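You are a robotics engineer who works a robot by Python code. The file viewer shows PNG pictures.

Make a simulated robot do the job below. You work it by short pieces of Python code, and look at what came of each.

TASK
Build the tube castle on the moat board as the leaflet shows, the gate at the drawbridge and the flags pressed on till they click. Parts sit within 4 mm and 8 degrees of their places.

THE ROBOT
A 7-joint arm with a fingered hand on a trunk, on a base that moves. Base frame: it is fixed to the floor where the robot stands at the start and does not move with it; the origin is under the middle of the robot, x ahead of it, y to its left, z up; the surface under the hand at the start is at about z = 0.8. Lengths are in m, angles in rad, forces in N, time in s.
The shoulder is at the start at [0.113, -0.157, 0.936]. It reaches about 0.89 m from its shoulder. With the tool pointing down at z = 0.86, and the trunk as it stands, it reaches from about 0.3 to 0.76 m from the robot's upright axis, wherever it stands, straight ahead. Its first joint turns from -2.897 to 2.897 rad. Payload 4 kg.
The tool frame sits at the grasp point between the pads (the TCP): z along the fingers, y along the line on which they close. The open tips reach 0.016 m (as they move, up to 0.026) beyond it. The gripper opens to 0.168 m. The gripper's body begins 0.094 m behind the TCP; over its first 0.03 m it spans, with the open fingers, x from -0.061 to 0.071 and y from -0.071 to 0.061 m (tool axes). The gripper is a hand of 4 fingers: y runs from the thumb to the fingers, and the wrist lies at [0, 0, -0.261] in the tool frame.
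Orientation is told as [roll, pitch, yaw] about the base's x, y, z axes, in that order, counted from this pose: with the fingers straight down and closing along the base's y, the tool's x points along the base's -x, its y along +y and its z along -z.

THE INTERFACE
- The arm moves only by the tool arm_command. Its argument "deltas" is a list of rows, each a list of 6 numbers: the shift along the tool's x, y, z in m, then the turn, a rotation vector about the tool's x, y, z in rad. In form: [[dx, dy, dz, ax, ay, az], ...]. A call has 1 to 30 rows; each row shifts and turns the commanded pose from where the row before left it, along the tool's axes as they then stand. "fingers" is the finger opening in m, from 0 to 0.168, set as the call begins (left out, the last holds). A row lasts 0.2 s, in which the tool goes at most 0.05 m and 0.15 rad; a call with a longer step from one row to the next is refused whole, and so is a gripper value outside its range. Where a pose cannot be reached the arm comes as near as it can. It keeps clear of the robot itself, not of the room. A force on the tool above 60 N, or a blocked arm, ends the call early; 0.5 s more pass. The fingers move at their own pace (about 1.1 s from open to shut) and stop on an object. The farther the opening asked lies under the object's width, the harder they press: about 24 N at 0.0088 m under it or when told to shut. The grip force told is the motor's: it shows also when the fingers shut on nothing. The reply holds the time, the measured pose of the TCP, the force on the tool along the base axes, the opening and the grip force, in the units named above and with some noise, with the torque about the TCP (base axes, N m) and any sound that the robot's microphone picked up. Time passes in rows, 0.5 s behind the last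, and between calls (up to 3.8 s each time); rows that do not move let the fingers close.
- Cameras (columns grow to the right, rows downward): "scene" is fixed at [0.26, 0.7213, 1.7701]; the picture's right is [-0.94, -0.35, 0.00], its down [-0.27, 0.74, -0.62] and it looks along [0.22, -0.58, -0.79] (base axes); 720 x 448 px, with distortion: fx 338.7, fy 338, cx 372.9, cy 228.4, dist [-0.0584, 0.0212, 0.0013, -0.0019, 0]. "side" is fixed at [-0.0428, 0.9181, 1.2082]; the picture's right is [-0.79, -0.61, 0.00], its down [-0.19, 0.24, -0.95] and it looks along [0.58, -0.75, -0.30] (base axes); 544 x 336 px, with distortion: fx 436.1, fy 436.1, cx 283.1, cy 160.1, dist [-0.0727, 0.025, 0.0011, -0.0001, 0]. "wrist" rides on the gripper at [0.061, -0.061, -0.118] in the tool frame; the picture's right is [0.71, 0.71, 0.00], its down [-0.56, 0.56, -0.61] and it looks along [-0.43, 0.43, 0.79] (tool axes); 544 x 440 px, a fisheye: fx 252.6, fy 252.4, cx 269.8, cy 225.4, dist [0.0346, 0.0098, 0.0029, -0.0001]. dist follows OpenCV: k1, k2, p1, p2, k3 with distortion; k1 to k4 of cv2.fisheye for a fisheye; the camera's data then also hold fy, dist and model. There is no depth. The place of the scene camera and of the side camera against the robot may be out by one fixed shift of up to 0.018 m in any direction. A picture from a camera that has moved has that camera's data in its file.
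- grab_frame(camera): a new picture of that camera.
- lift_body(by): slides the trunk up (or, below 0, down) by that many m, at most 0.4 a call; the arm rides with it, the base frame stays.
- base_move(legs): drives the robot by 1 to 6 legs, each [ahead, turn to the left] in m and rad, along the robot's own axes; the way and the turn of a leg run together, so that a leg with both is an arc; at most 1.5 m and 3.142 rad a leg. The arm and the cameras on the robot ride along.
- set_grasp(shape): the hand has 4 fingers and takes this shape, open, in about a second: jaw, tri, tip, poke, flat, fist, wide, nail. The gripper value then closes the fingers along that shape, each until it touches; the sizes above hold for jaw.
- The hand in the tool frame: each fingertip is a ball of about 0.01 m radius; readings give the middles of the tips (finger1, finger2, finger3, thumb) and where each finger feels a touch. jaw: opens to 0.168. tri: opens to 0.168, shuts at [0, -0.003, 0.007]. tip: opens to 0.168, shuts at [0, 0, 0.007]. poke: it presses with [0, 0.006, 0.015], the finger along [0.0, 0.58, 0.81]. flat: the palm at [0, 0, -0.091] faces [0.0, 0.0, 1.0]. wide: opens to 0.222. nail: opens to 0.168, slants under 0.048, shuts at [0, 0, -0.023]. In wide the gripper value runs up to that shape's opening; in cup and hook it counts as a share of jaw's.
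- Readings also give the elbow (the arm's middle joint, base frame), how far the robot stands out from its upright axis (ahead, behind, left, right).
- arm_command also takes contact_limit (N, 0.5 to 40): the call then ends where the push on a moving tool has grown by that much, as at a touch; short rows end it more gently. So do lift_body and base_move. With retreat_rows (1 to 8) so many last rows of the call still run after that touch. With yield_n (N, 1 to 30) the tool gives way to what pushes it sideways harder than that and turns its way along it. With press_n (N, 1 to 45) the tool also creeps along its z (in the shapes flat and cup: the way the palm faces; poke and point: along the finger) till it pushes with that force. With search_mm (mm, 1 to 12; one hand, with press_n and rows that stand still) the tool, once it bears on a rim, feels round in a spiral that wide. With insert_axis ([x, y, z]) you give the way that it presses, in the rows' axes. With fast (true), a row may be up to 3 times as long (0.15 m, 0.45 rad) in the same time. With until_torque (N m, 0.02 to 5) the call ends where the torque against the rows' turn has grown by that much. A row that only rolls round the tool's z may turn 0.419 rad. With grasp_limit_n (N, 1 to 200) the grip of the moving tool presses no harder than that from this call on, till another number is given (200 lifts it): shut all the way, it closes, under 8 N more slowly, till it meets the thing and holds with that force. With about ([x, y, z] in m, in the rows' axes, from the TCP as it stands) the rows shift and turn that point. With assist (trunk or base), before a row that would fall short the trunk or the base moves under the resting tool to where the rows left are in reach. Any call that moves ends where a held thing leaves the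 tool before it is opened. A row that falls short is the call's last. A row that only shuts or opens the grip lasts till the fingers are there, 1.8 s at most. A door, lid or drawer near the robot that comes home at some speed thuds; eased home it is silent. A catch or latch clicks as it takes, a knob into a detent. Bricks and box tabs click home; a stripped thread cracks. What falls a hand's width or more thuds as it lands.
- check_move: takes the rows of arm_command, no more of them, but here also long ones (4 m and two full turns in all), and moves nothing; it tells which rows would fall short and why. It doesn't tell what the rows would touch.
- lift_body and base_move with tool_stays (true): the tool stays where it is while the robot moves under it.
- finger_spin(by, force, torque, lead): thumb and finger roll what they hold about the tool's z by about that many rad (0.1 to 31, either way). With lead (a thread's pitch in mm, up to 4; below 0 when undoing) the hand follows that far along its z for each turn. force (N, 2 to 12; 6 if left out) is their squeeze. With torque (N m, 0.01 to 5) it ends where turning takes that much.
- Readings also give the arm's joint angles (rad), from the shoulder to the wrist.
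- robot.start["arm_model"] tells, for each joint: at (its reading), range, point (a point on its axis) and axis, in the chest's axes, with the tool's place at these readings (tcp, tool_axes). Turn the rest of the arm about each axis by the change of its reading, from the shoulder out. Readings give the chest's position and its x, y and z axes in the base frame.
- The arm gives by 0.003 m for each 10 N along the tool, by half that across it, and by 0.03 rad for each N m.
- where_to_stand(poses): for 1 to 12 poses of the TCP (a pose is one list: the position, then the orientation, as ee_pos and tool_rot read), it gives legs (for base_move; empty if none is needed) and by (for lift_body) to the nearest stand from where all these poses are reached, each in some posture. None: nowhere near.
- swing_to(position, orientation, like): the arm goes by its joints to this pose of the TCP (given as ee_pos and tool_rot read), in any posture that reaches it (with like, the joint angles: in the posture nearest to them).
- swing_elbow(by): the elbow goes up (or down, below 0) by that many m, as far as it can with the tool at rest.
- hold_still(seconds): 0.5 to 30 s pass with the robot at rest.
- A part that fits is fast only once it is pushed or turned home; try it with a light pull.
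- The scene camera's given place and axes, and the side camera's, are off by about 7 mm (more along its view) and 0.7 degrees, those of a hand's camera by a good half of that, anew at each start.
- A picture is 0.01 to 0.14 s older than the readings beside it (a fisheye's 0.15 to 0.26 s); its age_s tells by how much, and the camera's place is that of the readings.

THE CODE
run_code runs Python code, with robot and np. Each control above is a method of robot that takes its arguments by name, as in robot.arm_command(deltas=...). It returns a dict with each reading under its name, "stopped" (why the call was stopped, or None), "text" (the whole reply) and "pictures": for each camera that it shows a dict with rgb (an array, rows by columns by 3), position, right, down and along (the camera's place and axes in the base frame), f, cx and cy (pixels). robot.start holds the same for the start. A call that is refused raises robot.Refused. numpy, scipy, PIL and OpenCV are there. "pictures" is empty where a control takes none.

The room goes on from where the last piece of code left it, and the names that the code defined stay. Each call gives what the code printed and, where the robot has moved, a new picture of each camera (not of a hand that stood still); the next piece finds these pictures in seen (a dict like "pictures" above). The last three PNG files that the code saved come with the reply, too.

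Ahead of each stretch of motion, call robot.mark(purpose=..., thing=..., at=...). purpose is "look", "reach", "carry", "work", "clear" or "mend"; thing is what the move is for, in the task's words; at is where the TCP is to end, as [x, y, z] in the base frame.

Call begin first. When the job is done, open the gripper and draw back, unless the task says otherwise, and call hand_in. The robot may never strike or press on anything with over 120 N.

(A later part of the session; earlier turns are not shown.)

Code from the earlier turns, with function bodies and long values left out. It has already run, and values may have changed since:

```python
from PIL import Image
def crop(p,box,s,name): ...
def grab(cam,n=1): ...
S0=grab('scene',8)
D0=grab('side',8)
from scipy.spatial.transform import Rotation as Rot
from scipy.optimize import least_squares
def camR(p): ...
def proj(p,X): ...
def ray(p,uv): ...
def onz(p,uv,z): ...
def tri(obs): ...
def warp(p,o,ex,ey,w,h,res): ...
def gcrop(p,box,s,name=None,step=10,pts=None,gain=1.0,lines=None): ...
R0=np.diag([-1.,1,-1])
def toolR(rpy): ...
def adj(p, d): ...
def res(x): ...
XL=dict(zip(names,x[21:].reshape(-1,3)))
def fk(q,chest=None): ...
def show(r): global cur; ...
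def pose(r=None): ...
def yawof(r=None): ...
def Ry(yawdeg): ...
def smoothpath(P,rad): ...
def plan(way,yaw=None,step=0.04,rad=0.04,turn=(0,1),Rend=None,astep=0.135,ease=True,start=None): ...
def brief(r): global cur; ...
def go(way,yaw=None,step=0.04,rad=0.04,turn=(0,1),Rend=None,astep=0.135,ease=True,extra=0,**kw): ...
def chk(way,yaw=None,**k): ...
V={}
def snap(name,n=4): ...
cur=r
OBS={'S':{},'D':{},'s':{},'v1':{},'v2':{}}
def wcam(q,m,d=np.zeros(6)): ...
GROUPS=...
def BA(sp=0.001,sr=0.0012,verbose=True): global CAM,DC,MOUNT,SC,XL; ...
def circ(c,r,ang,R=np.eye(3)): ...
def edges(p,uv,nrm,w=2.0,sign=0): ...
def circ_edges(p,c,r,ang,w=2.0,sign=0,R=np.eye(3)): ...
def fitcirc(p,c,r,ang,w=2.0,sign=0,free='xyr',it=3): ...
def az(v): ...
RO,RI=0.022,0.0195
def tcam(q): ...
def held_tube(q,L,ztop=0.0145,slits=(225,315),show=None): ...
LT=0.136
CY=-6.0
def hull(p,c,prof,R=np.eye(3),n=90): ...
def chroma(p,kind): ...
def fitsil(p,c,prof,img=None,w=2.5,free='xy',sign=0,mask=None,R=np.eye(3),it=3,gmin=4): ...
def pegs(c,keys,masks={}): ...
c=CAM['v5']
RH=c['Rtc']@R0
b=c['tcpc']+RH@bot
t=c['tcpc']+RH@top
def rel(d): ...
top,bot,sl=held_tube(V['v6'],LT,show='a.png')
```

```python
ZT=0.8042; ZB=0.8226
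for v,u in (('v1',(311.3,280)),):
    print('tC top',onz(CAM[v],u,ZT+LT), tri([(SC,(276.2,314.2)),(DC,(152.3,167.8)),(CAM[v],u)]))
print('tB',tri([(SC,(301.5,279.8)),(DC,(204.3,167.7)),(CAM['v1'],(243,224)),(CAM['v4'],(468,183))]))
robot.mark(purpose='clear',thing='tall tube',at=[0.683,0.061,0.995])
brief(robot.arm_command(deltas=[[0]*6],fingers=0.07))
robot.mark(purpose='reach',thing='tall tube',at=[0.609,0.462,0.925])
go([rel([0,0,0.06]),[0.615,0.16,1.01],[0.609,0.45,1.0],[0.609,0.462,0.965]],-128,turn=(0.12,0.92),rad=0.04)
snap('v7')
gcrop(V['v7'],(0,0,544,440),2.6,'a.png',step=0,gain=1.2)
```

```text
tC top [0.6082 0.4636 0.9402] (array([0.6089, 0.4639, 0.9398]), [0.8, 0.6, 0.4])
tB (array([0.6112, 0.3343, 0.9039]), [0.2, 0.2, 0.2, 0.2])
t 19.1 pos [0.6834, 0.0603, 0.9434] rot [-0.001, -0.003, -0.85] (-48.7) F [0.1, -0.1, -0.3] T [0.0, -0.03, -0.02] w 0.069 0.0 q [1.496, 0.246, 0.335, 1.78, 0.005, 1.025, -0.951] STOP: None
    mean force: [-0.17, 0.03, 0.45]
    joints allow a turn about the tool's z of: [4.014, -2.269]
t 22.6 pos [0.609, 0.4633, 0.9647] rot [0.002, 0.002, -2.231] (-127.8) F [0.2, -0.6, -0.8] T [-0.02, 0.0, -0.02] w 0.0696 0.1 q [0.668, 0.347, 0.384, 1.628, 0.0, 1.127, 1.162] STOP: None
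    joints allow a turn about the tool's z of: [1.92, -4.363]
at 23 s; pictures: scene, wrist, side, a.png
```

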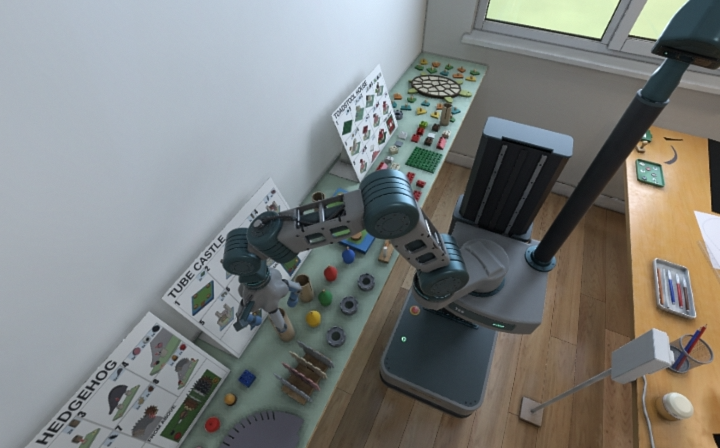

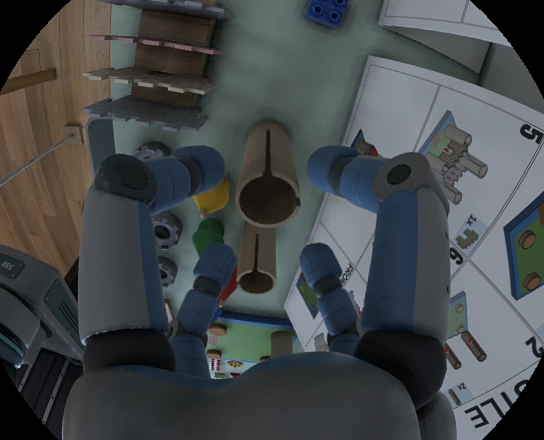

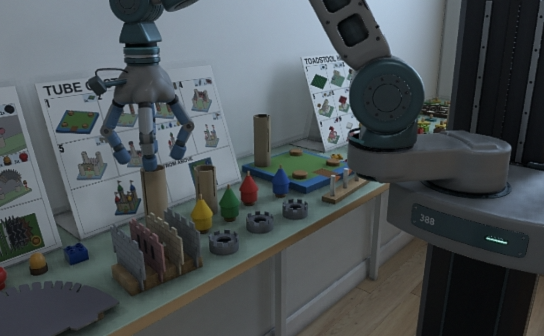

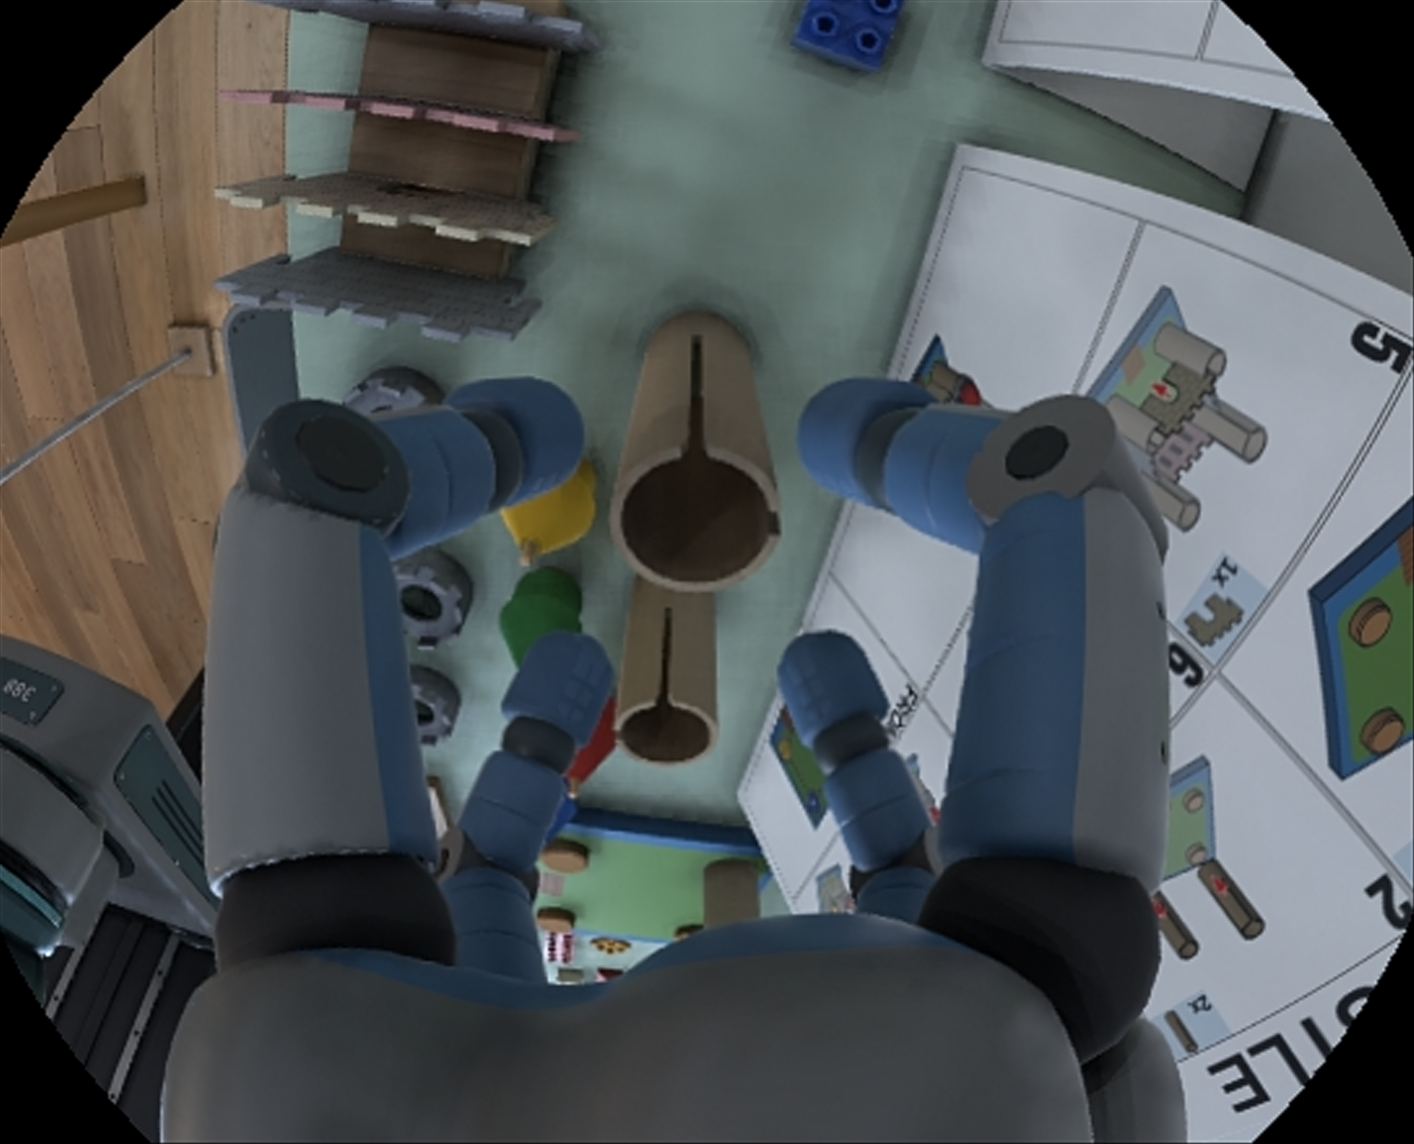

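```python
def H2W(v,r=None):
    p,R=pose(r); return p+R@R0@np.array(v)
top,bot,sl=held_tube(V['v7'],LT,ztop=ZT+LT-cur['ee_pos'][2],slits=(225,135))
tgt=H2W((top+bot)/2); print(tgt,H2W(top),H2W(bot))
go([[tgt[0],tgt[1],0.95],[tgt[0],tgt[1],0.925]],step=0.02)
r=brief(robot.arm_command(deltas=[[0]*6],fingers=0.03,grasp_limit_n=10))
snap('v8')
top,bot,sl=held_tube(V['v8'],LT,slits=(225,135),show='a.png')
gcrop(V['v7'],(70,0,250,140),8,'b.png',gain=1.6)
```

```text
top [ 0.0009  0.0031 -0.0266] 0.08 bot [ 0.0003  0.0026 -0.1626] 0.1 slit [224.5 224.8 224.4 224.2 225.2 224.8 224.8 224.8 224.8 224.9 225.2 225.5 225.5 225.5] width 3.5648349971984183
[0.6112 0.4611 0.8701] [0.611  0.4607 0.9381] [0.6113 0.4615 0.8021]
t 23.6 pos [0.6117, 0.4604, 0.9276] rot [-0.002, -0.003, -2.237] (-128.2) F [0.4, -0.2, 0.1] T [-0.01, -0.01, 0.0] w 0.0696 0.1 q [0.665, 0.361, 0.442, 1.682, -0.002, 1.019, 1.159] STOP: None
    joints allow a turn about the tool's z of: [1.92, -4.363]
t 24.6 pos [0.6119, 0.4605, 0.9275] rot [-0.002, -0.003, -2.236] (-128.1) F [0.0, -0.1, 0.1] T [-0.02, 0.03, -0.01] w 0.0424 10.3 q [0.665, 0.361, 0.443, 1.682, -0.002, 1.019, 1.157] STOP: None
    mean force: [0.16, 0.11, 0.13]
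    touch: [[0.023, 0.0001, 0.0054], [-0.0013, 0.0219, 0.0066], [-0.0215, -0.0002, 0.006], [-0.0003, -0.0221, 0.0057]]
    joints allow a turn about the tool's z of: [1.92, -4.363]
top [0.0009 0.0027 0.011 ] 0.27 bot [-0.0007 -0.0015 -0.125 ] 0.14 slit [224.2 225.  224.9 224.9 224.8 224.8 225.6 225.5 225.6 225.5 226.6 226.8 225.9 226.2] width 3.33030637896168
at 25 s; pictures: scene, wrist, side, a.png, b.png
```

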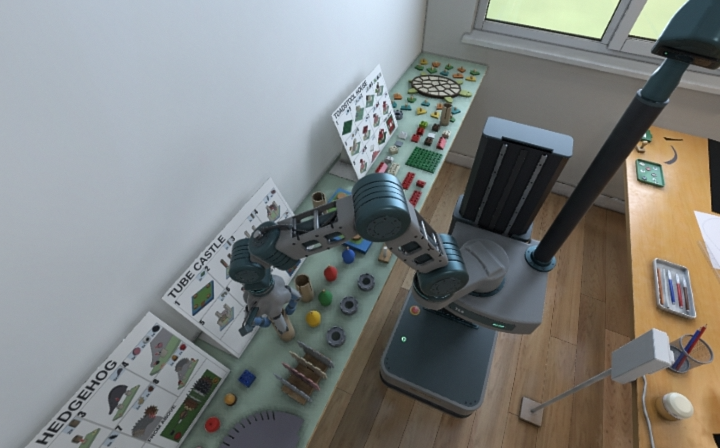

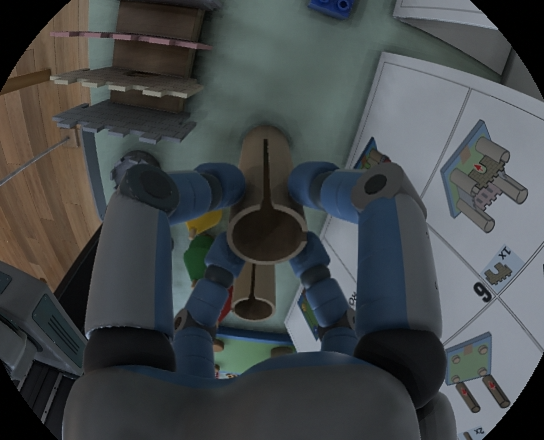

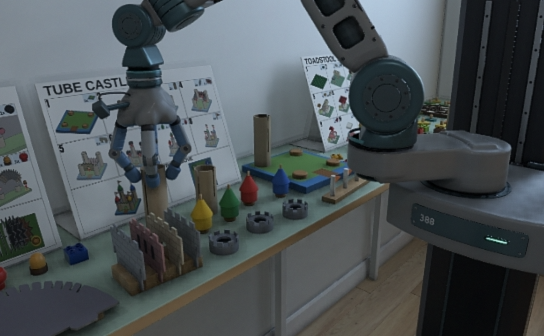

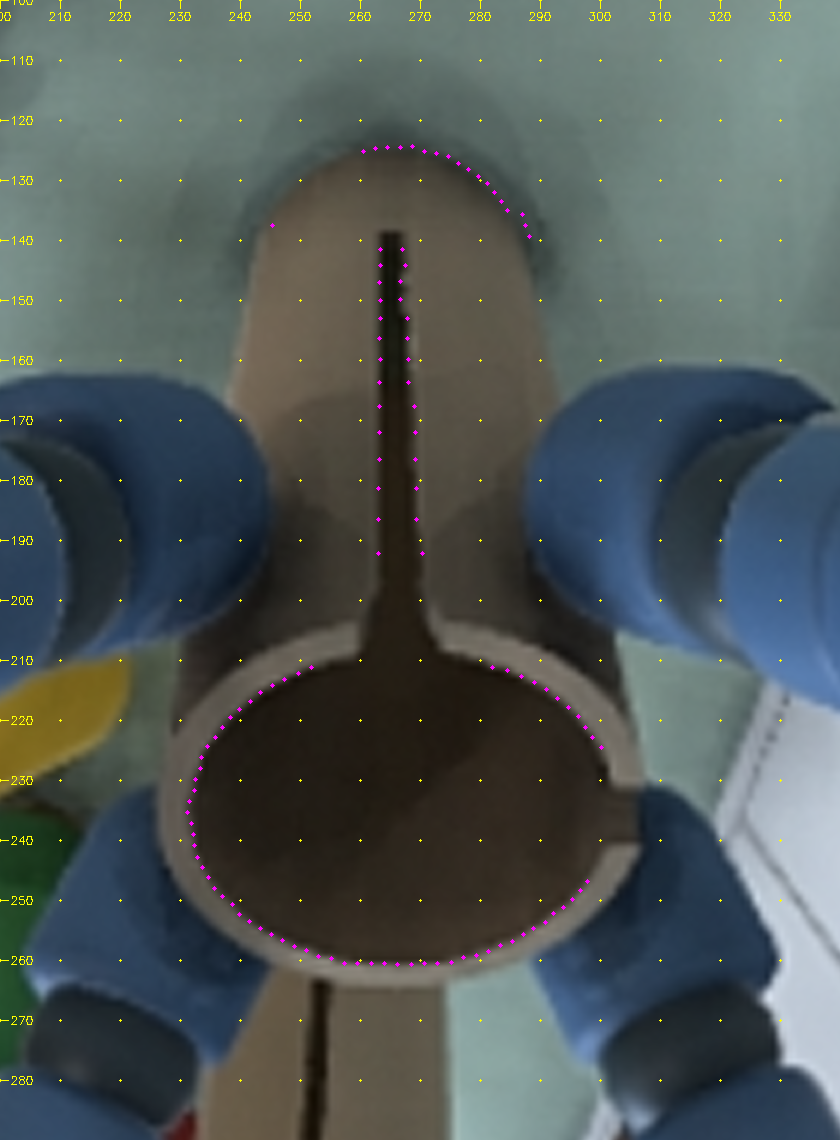

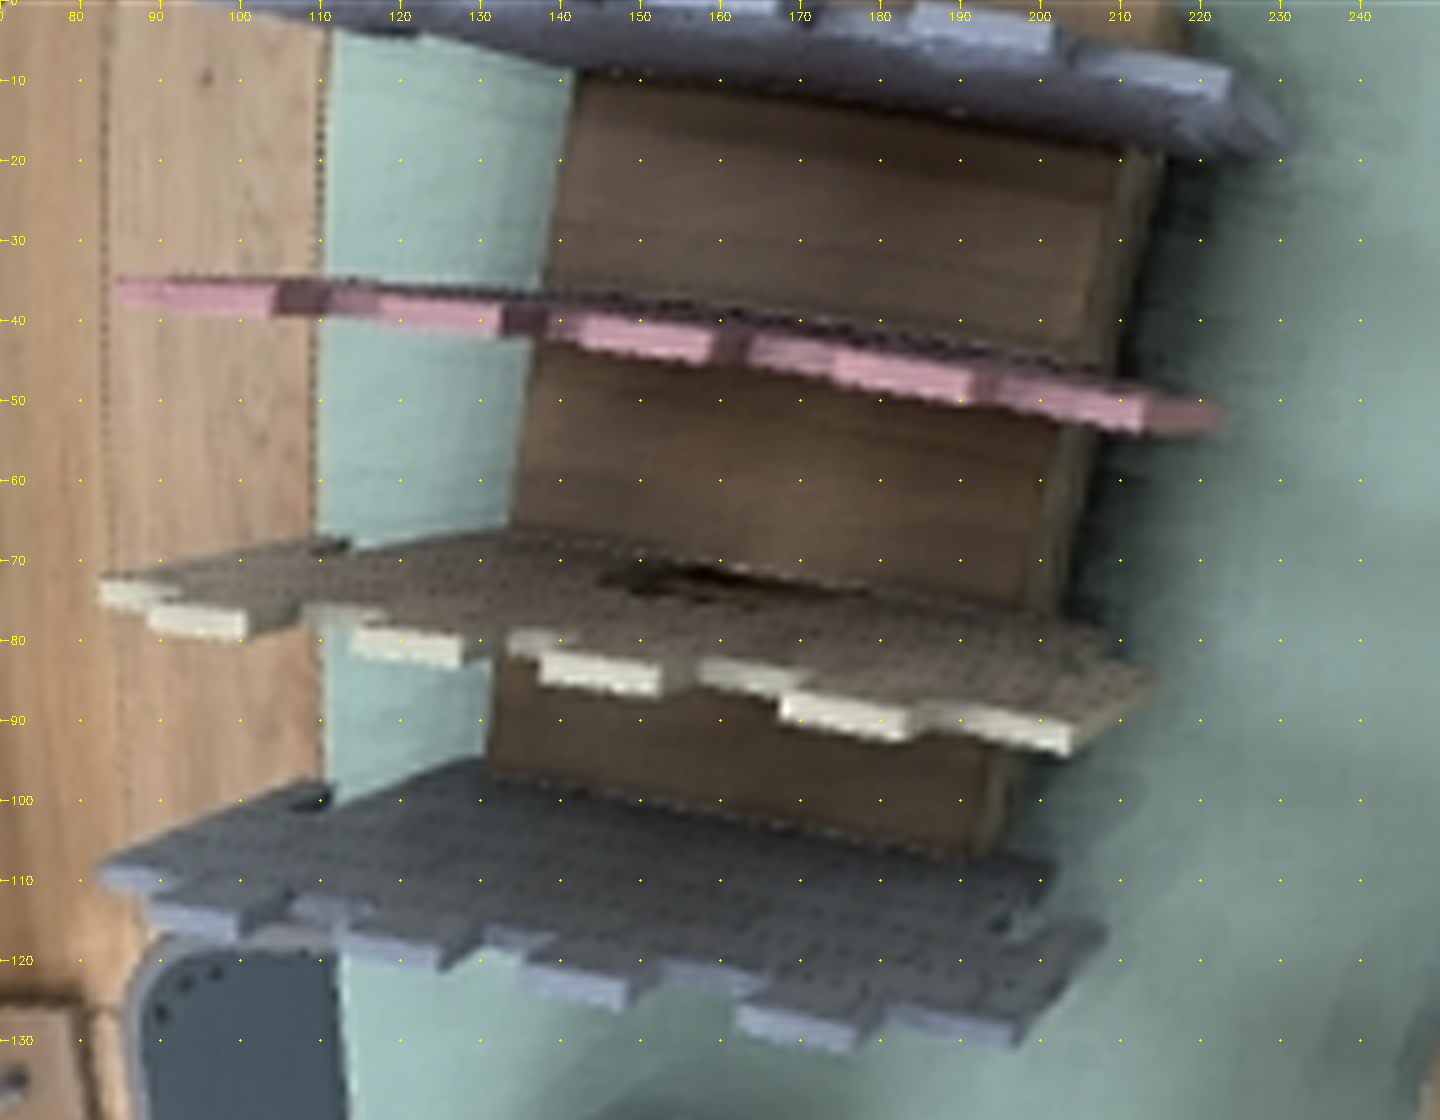

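```python
for v,zt in (('v4',0.0145),('v5',0.0145),('v6',0.0145),('v8',0.011)):
    c=tcam(V[v]); print(v,fitcirc(c,[0,0.002,zt],RO,np.r_[-30:120:4,160:200:4,250:290:4],w=1.5,free='xyz')[:3])
robot.mark(purpose='carry',thing='tall tube',at=[0.670,-0.072,0.947])
go([rel([0,0,0.125]),[0.60,0.10,1.05],[0.625,-0.03,1.02],[0.6697,-0.0724,0.995],[0.6697,-0.0724,0.968]],-51.3,turn=(0.15,0.9),rad=[0.03,0.06,0.04,0.02])
snap('v9')
top,bot,sl=held_tube(V['v9'],LT,slits=(225,135),show='a.png')
gcrop(V['v9'],(200,0,480,170),5,'b.png',gain=1.3)
```

```text
v4 (array([-0.002 ,  0.0002,  0.0178]), 0.022, 0.14029211857454968)
v5 (array([-0.002 ,  0.0005,  0.0177]), 0.022, 0.12644642954532867)
v6 (array([-0.0017,  0.0006,  0.0176]), 0.022, 0.07243886755359252)
v8 (array([-0.0009,  0.0011,  0.0137]), 0.022, 0.2420704852403744)
t 28.8 pos [0.6689, -0.0725, 0.967] rot [0.002, 0.003, -0.894] (-51.2) F [0.3, -0.5, -0.6] T [0.01, 0.0, 0.0] w 0.0423 9.3 q [1.689, 0.307, 0.393, 1.606, -0.005, 1.147, -1.152] STOP: None
    touch: [[0.022, 0.0011, 0.0071], [-0.0012, 0.0235, 0.0058], [-0.0222, -0.0011, 0.0055], [-0.0013, -0.022, 0.0058]]
    joints allow a turn about the tool's z of: [4.189, -1.92]
top [0.0006 0.0025 0.013 ] 0.17 bot [ 0.0001 -0.0006 -0.123 ] 0.22 slit [224.1 224.1 224.1 224.1 224.  223.9 223.9 224.1 224.1 224.5 224.8 225.1 224.9 224.8] width 3.2834006553143325
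at 29 s; pictures: scene, wrist, side, a.png, b.png
```

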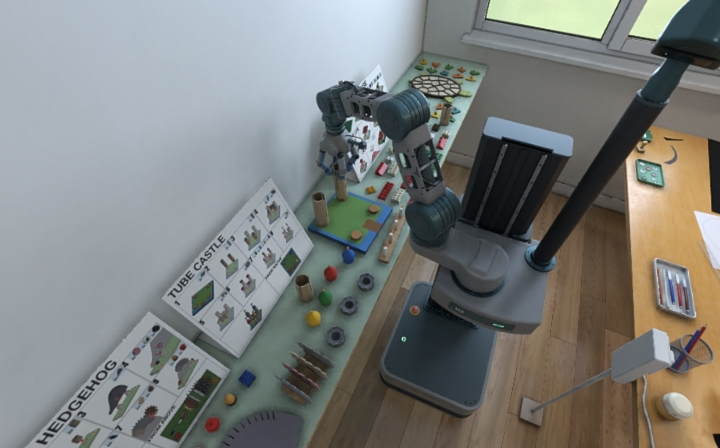

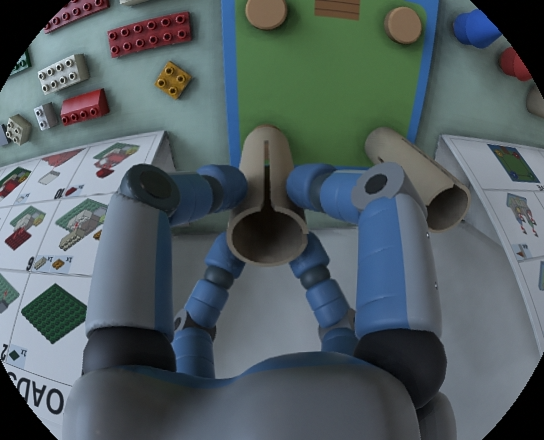

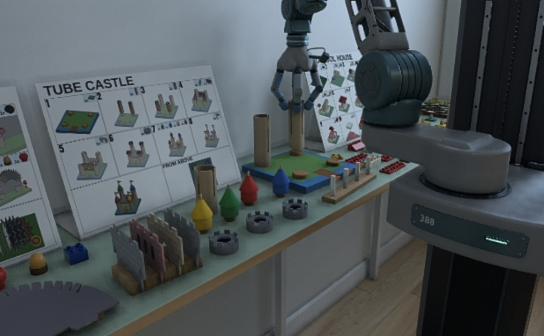

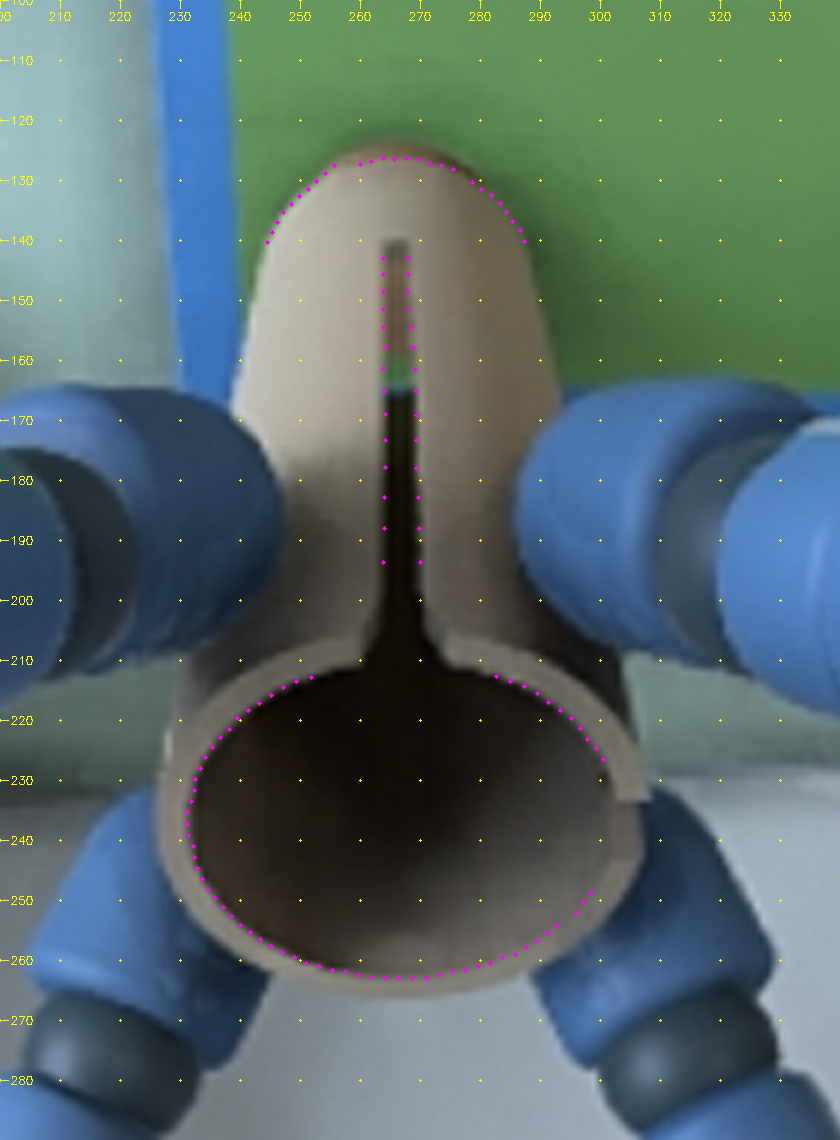

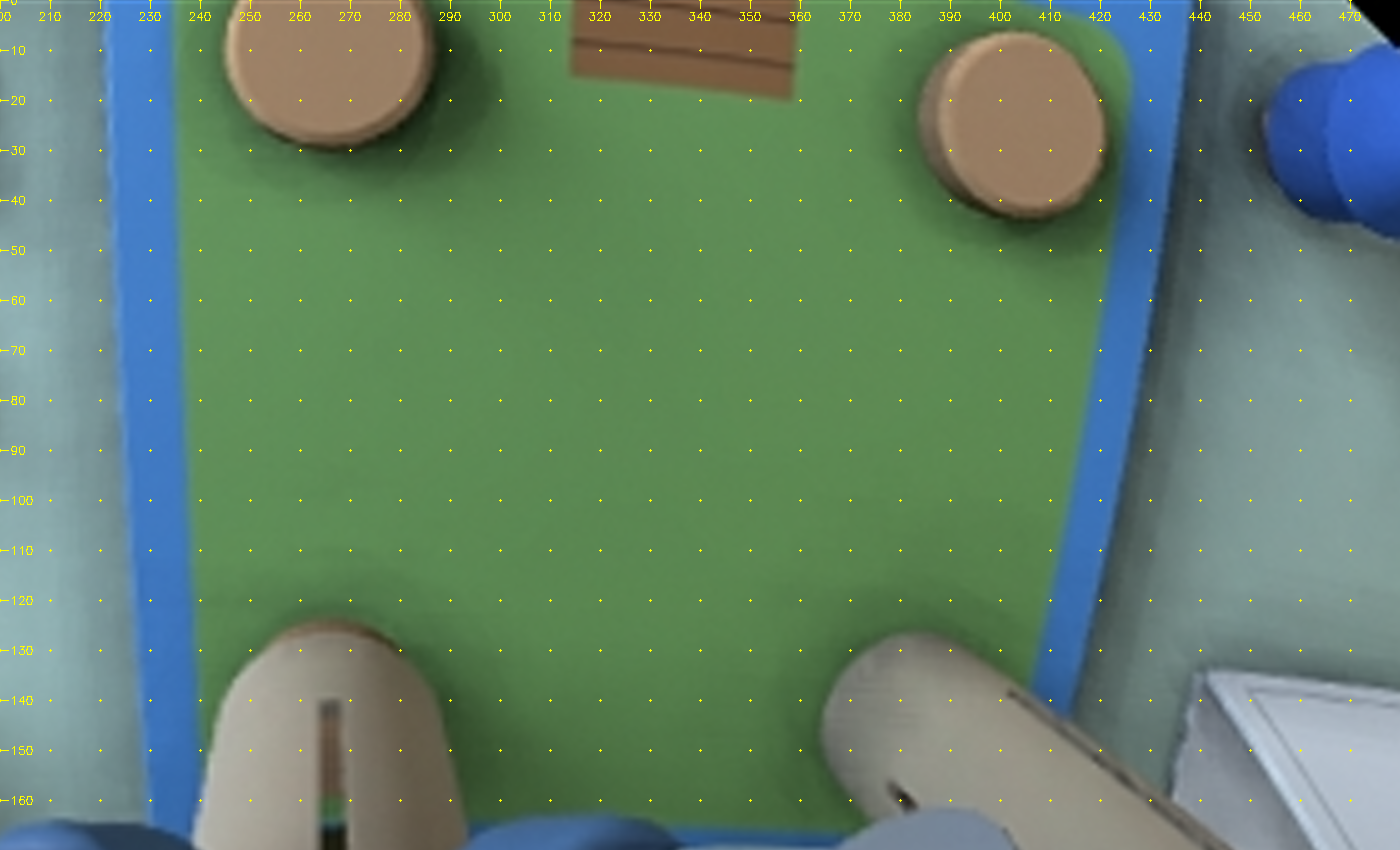

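```python
UVC=proj(tcam(V['v5']),[-0.0012,0.0012,0.016])[0]; print(UVC)
def BA(sp=0.0007,sr=0.0012,verbose=False):
    global MOUNT,XL,SC,DC,CAM
    views=[k for k in OBS if k not in ('S','D')]
    cnt={}
    for o in OBS.values():
        for k in o: cnt[k]=cnt.get(k,0)+1
    names=[k for k in cnt if cnt[k]>=2]; idx={k:i for i,k in enumerate(names)}
    def cams(x):
        C={'S':adj(S0,x[6:12]+np.r_[x[18:21],0,0,0]),'D':adj(D0,x[12:18]+np.r_[x[18:21],0,0,0])}
        for i,k in enumerate(views): C[k]=wcam(V[k],x[:6],x[21+6*i:27+6*i])
        return C
    n0=21+6*len(views); x=np.zeros(n0); x[:6]=MOUNT; C=cams(x)
    X0=np.array([XL[k] if k in XL else tri([(C[c],o[k]) for c,o in OBS.items() if k in o])[0] for k in names])
    ob={c:([idx[k] for k in o if k in idx],np.array([o[k] for k in o if k in idx],float)) for c,o in OBS.items()}
    def res(x):
        C=cams(x);X=x[n0:].reshape(-1,3);r=[]
        for c,(ii,uv) in ob.items():
            if len(ii): r.append(((proj(C[c],X[ii])-uv)/0.35).ravel())
        r+= [x[:3]/.003,x[3:6]/.006,x[6:9]/.006,x[9:12]/.009,x[12:15]/.006,x[15:18]/.009,x[18:21]/.01]
        c=C['v5']; r.append((proj(c,c['tcpc']+c['Rtc']@[0,0,-0.016])[0]-UVC)/[0.7,1.2])
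        for i in range(len(views)): r+=[x[21+6*i:24+6*i]/sp,x[24+6*i:27+6*i]/sr]
        for g in GROUPS:
            z=X[[idx[k] for k in g if k in idx],2]; r.append((z-z.mean())/.0003)
        return np.concatenate(r)
    s=least_squares(res,np.r_[x,X0.ravel()],loss='soft_l1',x_scale=0.001,max_nfev=30); x=s.x
    MOUNT=x[:6];CAM=cams(x);SC,DC=CAM['S'],CAM['D'];XL.update(dict(zip(names,x[n0:].reshape(-1,3))))
    print('cost',s.cost,'mount',MOUNT)
    for i,k in enumerate(views): print(k,x[21+6*i:27+6*i])
    if verbose:
        for k in names: print(k,XL[k],' '.join('%s%s'%(c,np.round(proj(CAM[c],XL[k])[0]-o[k],1)) for c,o in OBS.items() if k in o))
OBS['v5']['pFL']=(270.4,6.3)
OBS['v9']=dict(pFR=(265.7,7.8),pFL=(405.6,23.8),dBR=(313.9,15.1),dBL=(358.6,20.2))
BA()
def square():
    global PG,CY,CC
    P=np.array([XL[k] for k in('pFR','pFL','pBR','pBL')]); CC=P.mean(0)
    ex=(P[2]+P[3]-P[0]-P[1])/2; ey=(P[1]+P[3]-P[0]-P[2])/2
    e=ex[:2]+[ey[1],-ey[0]]; CY=np.degrees(np.arctan2(e[1],e[0])); h=np.linalg.norm(e)/4
    R=Rot.from_euler('z',CY,degrees=True).as_matrix()
    PG={k:CC+R@[a*h,b*h,0] for k,a,b in(('FR',-1,-1),('FL',-1,1),('BR',1,-1),('BL',1,1))}; print(CC,CY,2*h,PG)
square()
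top,bot,sl=held_tube(V['v9'],LT,slits=(225,135))
def rep(c,key):
    RH=c['Rtc']@R0; b=c['tcpc']+RH@bot; t=c['tcpc']+RH@top
    a=az(RH@[np.cos(np.radians(sl)),np.sin(np.radians(sl)),0]); print('bottom',b,'top',t,'peg',PG[key],'slit az',a); return PG[key]-b
d=rep(CAM['v9'],'BR'); print(d, XL['dBL'])
```

```text
[267.3195 239.2822]
cost 62.114361287743904 mount [ 0.0024 -0.0011 -0.0005 -0.0011  0.006   0.0006]
s [-0.0009  0.      0.0001  0.0001 -0.      0.0002]
v1 [-0.     -0.0006  0.0001 -0.0004 -0.0001 -0.0003]
v2 [ 0.0005  0.0001  0.0004 -0.0005  0.0009 -0.0006]
v4 [-0.0005 -0.0009 -0.0011  0.0002 -0.0003  0.0009]
v5 [ 0.0009  0.0006 -0.0014  0.0003 -0.0008 -0.    ]
v9 [ 0.      0.0006  0.0029  0.0006  0.0003 -0.0001]
[0.6094 0.0012 0.8329] -6.210424796536431 0.13487448089188508 {'FR': array([ 0.535 , -0.0585,  0.8329]), 'FL': array([0.5496, 0.0756, 0.8329]), 'BR': array([ 0.6691, -0.0731,  0.8329]), 'BL': array([0.6837, 0.061 , 0.8329])}
top [0.0017 0.0015 0.0128] 0.17 bot [ 0.0009 -0.0015 -0.1232] 0.22 slit [224.1 224.1 224.1 224.1 224.  223.9 223.8 224.  224.1 224.5 224.8 225.  224.9 224.8] width 3.2834006553143325
bottom [ 0.6682 -0.073   0.8467] top [ 0.6712 -0.0723  0.9827] peg [ 0.6691 -0.0731  0.8329] slit az 172.898558908597
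[ 0.0009 -0.0001 -0.0138] [0.5476 0.0302 0.8223]
at 29 s; pictures: none, as the robot has not moved
```

```python
go([rel([0,0,-0.028])],np.degrees(yawof())+0.8,step=0.004,turn=(0,0.3),contact_limit=4)
snap('v10')
top,bot,sl=held_tube(V['v10'],LT,slits=(225,135))
gcrop(V['v10'],(200,0,500,270),4.5,'b.png',gain=1.3)
```

```text
t 31.1 pos [0.6686, -0.0734, 0.9449] rot [0.001, 0.001, -0.886] (-50.8) F [-0.8, -0.4, 0.7] T [0.02, 0.03, 0.02] w 0.0421 10.5 q [1.686, 0.316, 0.422, 1.644, -0.005, 1.077, -1.162] STOP: stopped in row 9: the force on the tool changed by as much as was asked; the commanded pose now lies on the row's line, as far along as the tool got
    touch: [[0.022, 0.0018, 0.0059], [-0.0005, 0.0222, 0.006], [-0.0221, -0.0002, 0.0066], [-0.001, -0.0218, 0.0061]]
    joints allow a turn about the tool's z of: [4.363, -1.92]
    stopped in row 9: the force on the tool changed by as much as was asked; the commanded pose now lies on the row's line, as far along as the tool got
top [0.0019 0.0013 0.0132] 0.15 bot [ 0.0001 -0.     -0.1228] 0.19 slit [224.6 224.6 224.6 224.2 224.2 224.4 224.5 224.6 224.8 224.6 224.6 224.8 224.6 224.6] width 3.4710235499037227
at 31 s; pictures: scene, wrist, side, b.png
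```

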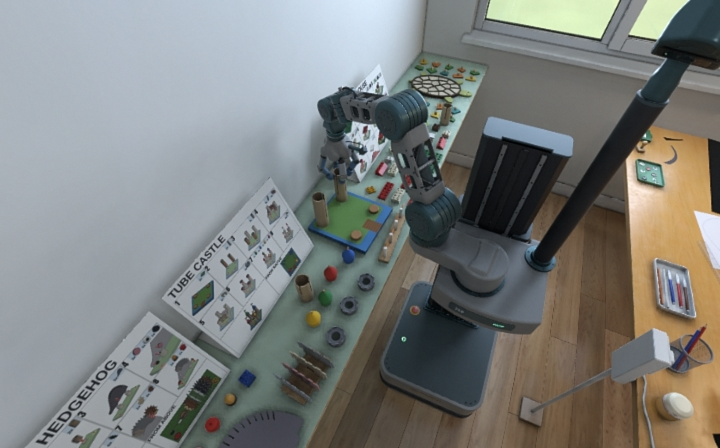

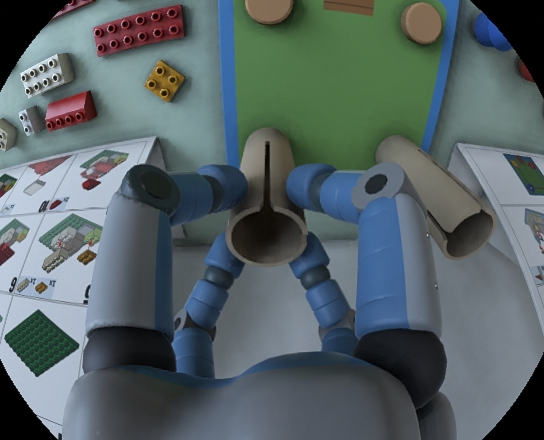

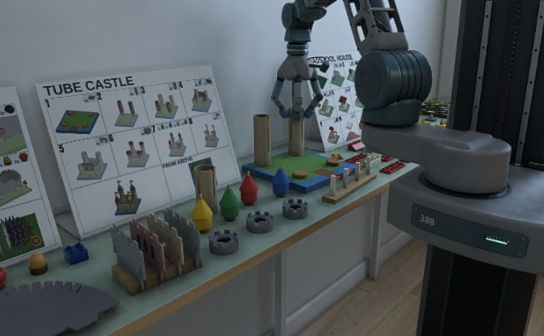

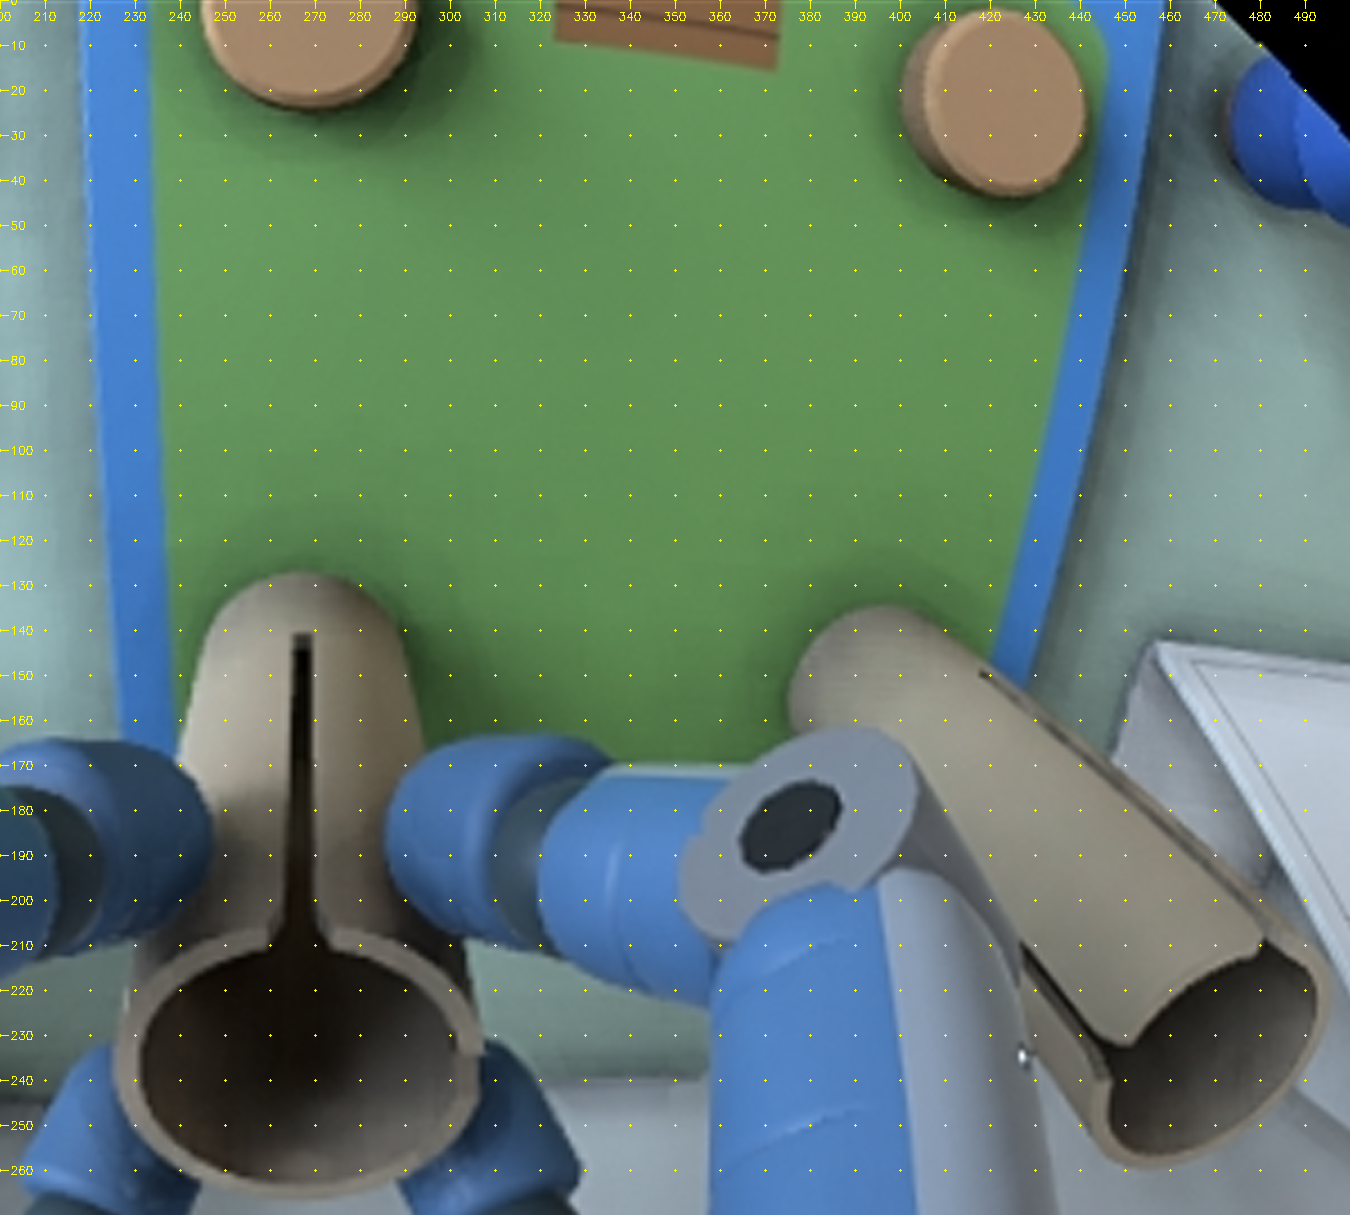

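```python
robot.mark(purpose='clear',thing='tall tube',at=[0.669,-0.073,1.0])
brief(robot.arm_command(deltas=[[0]*6],fingers=0.07))
robot.mark(purpose='reach',thing='short tube',at=[0.611,0.334,0.889])
go([rel([0,0,0.06]),[0.60,0.05,1.005],[0.611,0.32,0.975],[0.611,0.334,0.93]],-35,turn=(0.15,0.9),rad=0.04)
snap('v11')
LS=0.100
top,bot,sl=held_tube(V['v11'],LS,ztop=ZT+LS-cur['ee_pos'][2],slits=(225,135),show='a.png')
print(H2W(top),H2W(bot))
```

```text
t 32.2 pos [0.6683, -0.0729, 0.945] rot [0.001, 0.001, -0.886] (-50.8) F [-0.6, -0.1, 0.7] T [0.04, 0.0, -0.01] w 0.0716 0.1 q [1.684, 0.316, 0.419, 1.648, -0.003, 1.075, -1.162] STOP: None
    mean force: [-0.19, -0.01, 0.79]
    joints allow a turn about the tool's z of: [4.363, -1.92]
t 35.5 pos [0.6094, 0.3342, 0.9281] rot [-0.003, 0.001, -0.601] (-34.4) F [0.2, -0.6, -0.1] T [0.0, -0.02, 0.0] w 0.0718 0.0 q [1.0, 0.19, 0.215, 2.005, 0.002, 0.925, -0.644] STOP: None
    joints allow a turn about the tool's z of: [3.84, -2.618]
top [-0.0009 -0.0022 -0.02  ] 0.44 bot [-0.0017 -0.0026 -0.12  ] 0.64 slit [225.  224.6] width 7.927067296401745
[0.6074 0.3328 0.9081] [0.6062 0.3328 0.8081]
at 36 s; pictures: scene, wrist, side, a.png
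```

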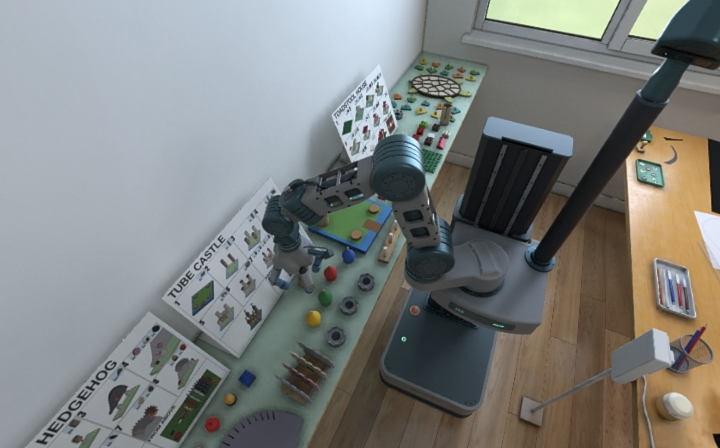

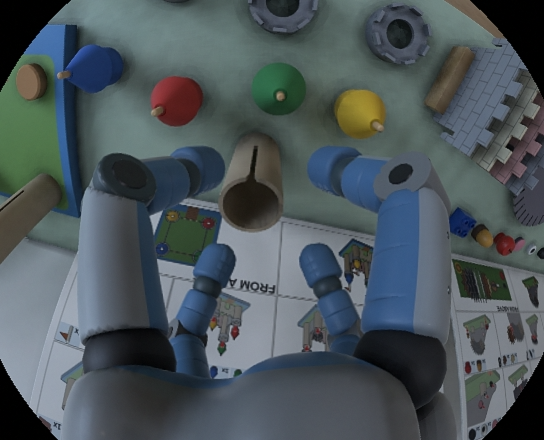

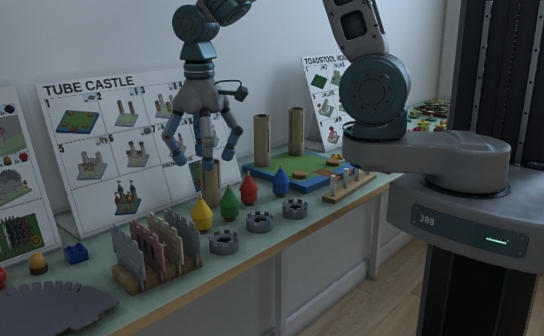

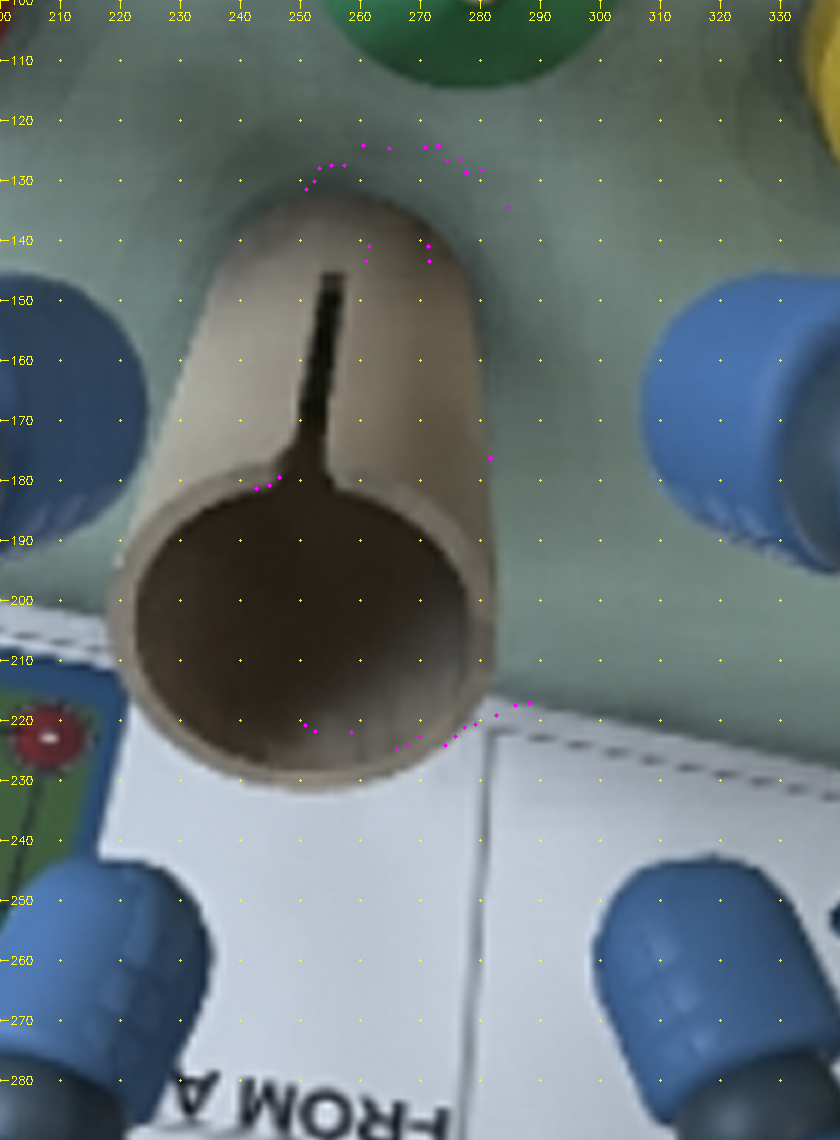

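```python
c=wcam(V['v11'],MOUNT)
print({k:proj(c,XL[k])[0] for k in('green','red','yellow','blue','r3')})
D1=grab('side',8);S2=grab('scene',8)
a=gcrop(D0,(180,150,270,240),7,gain=1.7);b=gcrop(D1,(180,150,270,240),7,gain=1.7)
Image.fromarray(np.hstack([a,b])).save('a.png')
gcrop(c,(0,0,544,300),2.6,'b.png',gain=1.3,step=20,pts=proj(c,[XL[k] for k in('green','red','yellow','blue','r3')]+[[0.6112,0.3335,0.904]]))
for v,u in (('v7',(256.3,282.5)),('v8',(254,305))): print(v,onz(wcam(V[v],MOUNT),u,0.904))
print(onz(c,(250.3,205.5),0.904))
```

```text
{'green': array([279.226 ,  96.6915]), 'red': array([151.6715, 113.043 ]), 'yellow': array([379.8423, 128.0117]), 'blue': array([56.2938, 75.1375]), 'r3': array([399.3603,  33.6902])}
v7 [0.6124 0.3328 0.904 ]
v8 [0.6125 0.3397 0.904 ]
[0.6159 0.3238 0.904 ]
at 36 s; pictures: a.png, b.png
```

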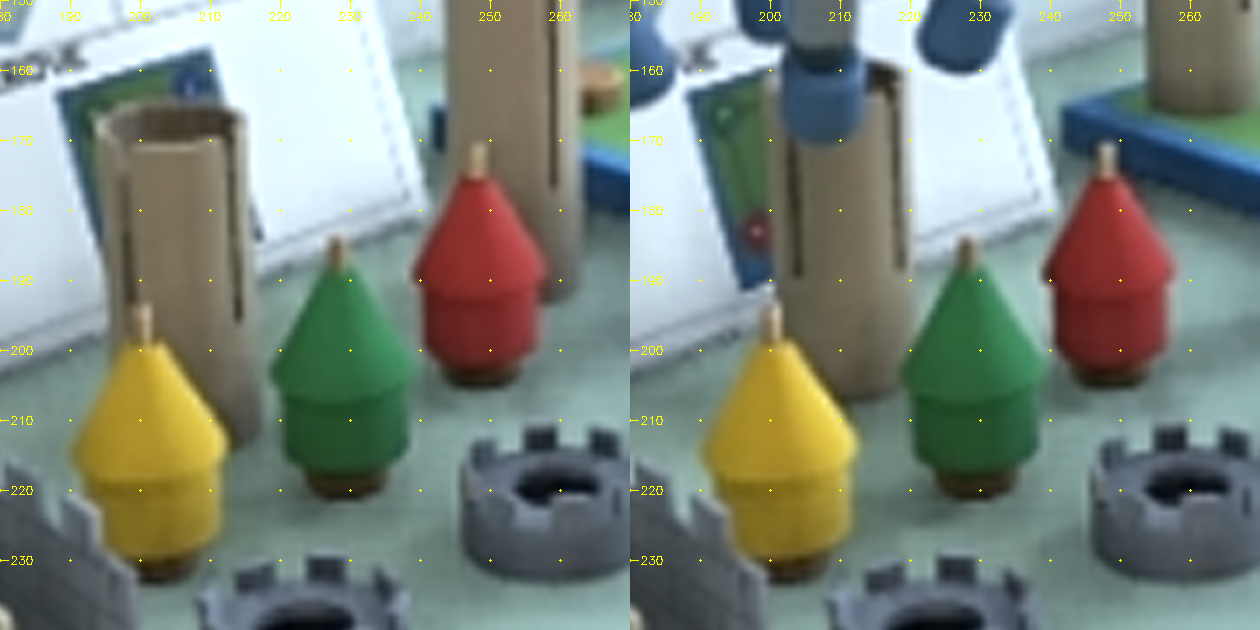

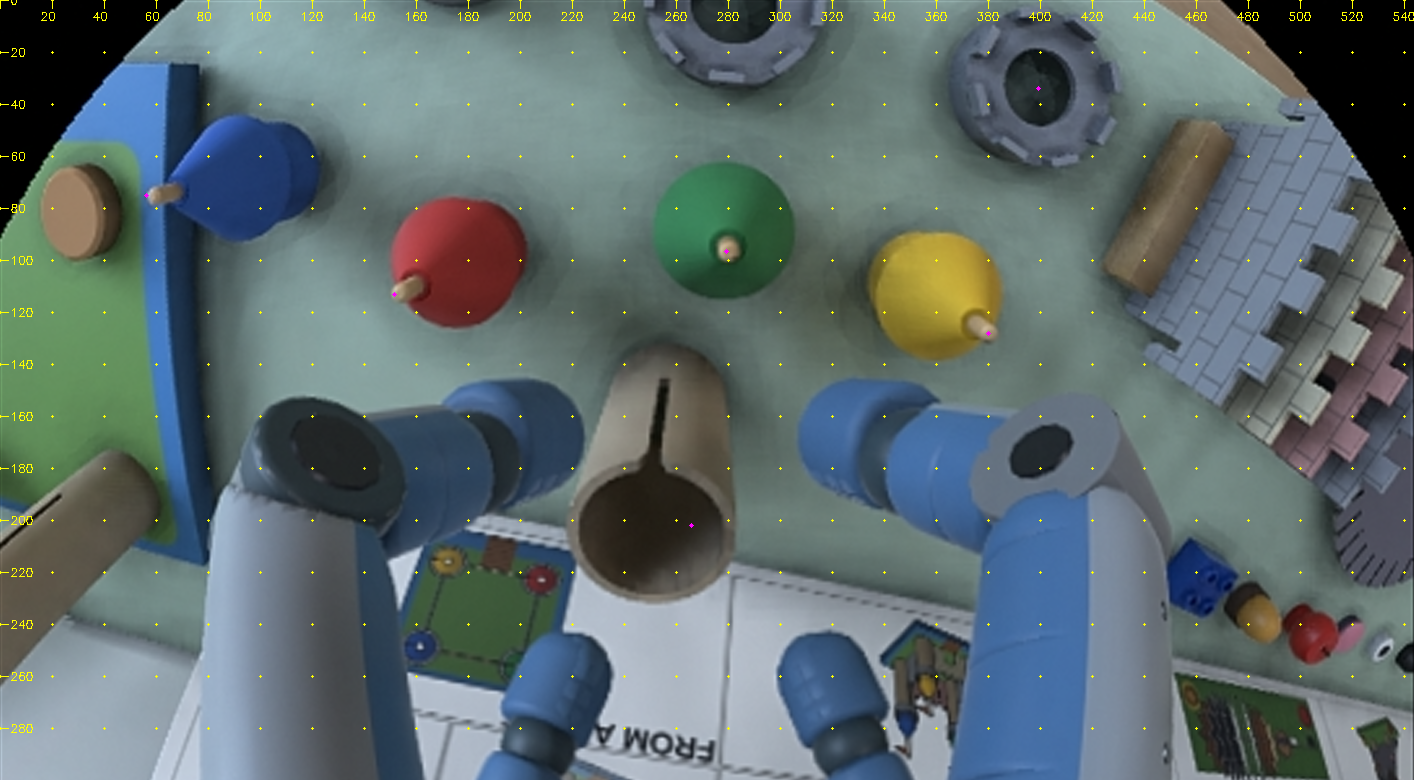

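```python
q=grab('wrist',4); D2=grab('side',4); S3=grab('scene',4)
print(q['age_s'],D2['age_s'],q['position'],V['v11']['position'])
print(np.abs(q['f32']-V['v11']['f32']).mean(),np.abs(D2['f32']-D1['f32']).mean())
a=gcrop(V['v11'],(180,90,320,260),4.5,gain=1.3);b=gcrop(q,(180,90,320,260),4.5,gain=1.3)
Image.fromarray(np.hstack([a,b])).save('a.png')
a=gcrop(seen['side'],(180,150,270,240),7,gain=1.7);b=gcrop(D2,(180,150,270,240),7,gain=1.7)
Image.fromarray(np.hstack([a,b])).save('b.png')
a=gcrop(S0,(280,250,340,320),10,gain=1.3);b=gcrop(S3,(280,250,340,320),10,gain=1.3)
Image.fromarray(np.hstack([a,b])).save('c.png')
```

```text
0.261 0.122 [0.5233 0.3191 1.046 ] [0.5233 0.3191 1.046 ]
1.5366212 0.3715549
at 36 s; pictures: a.png, b.png, c.png
```

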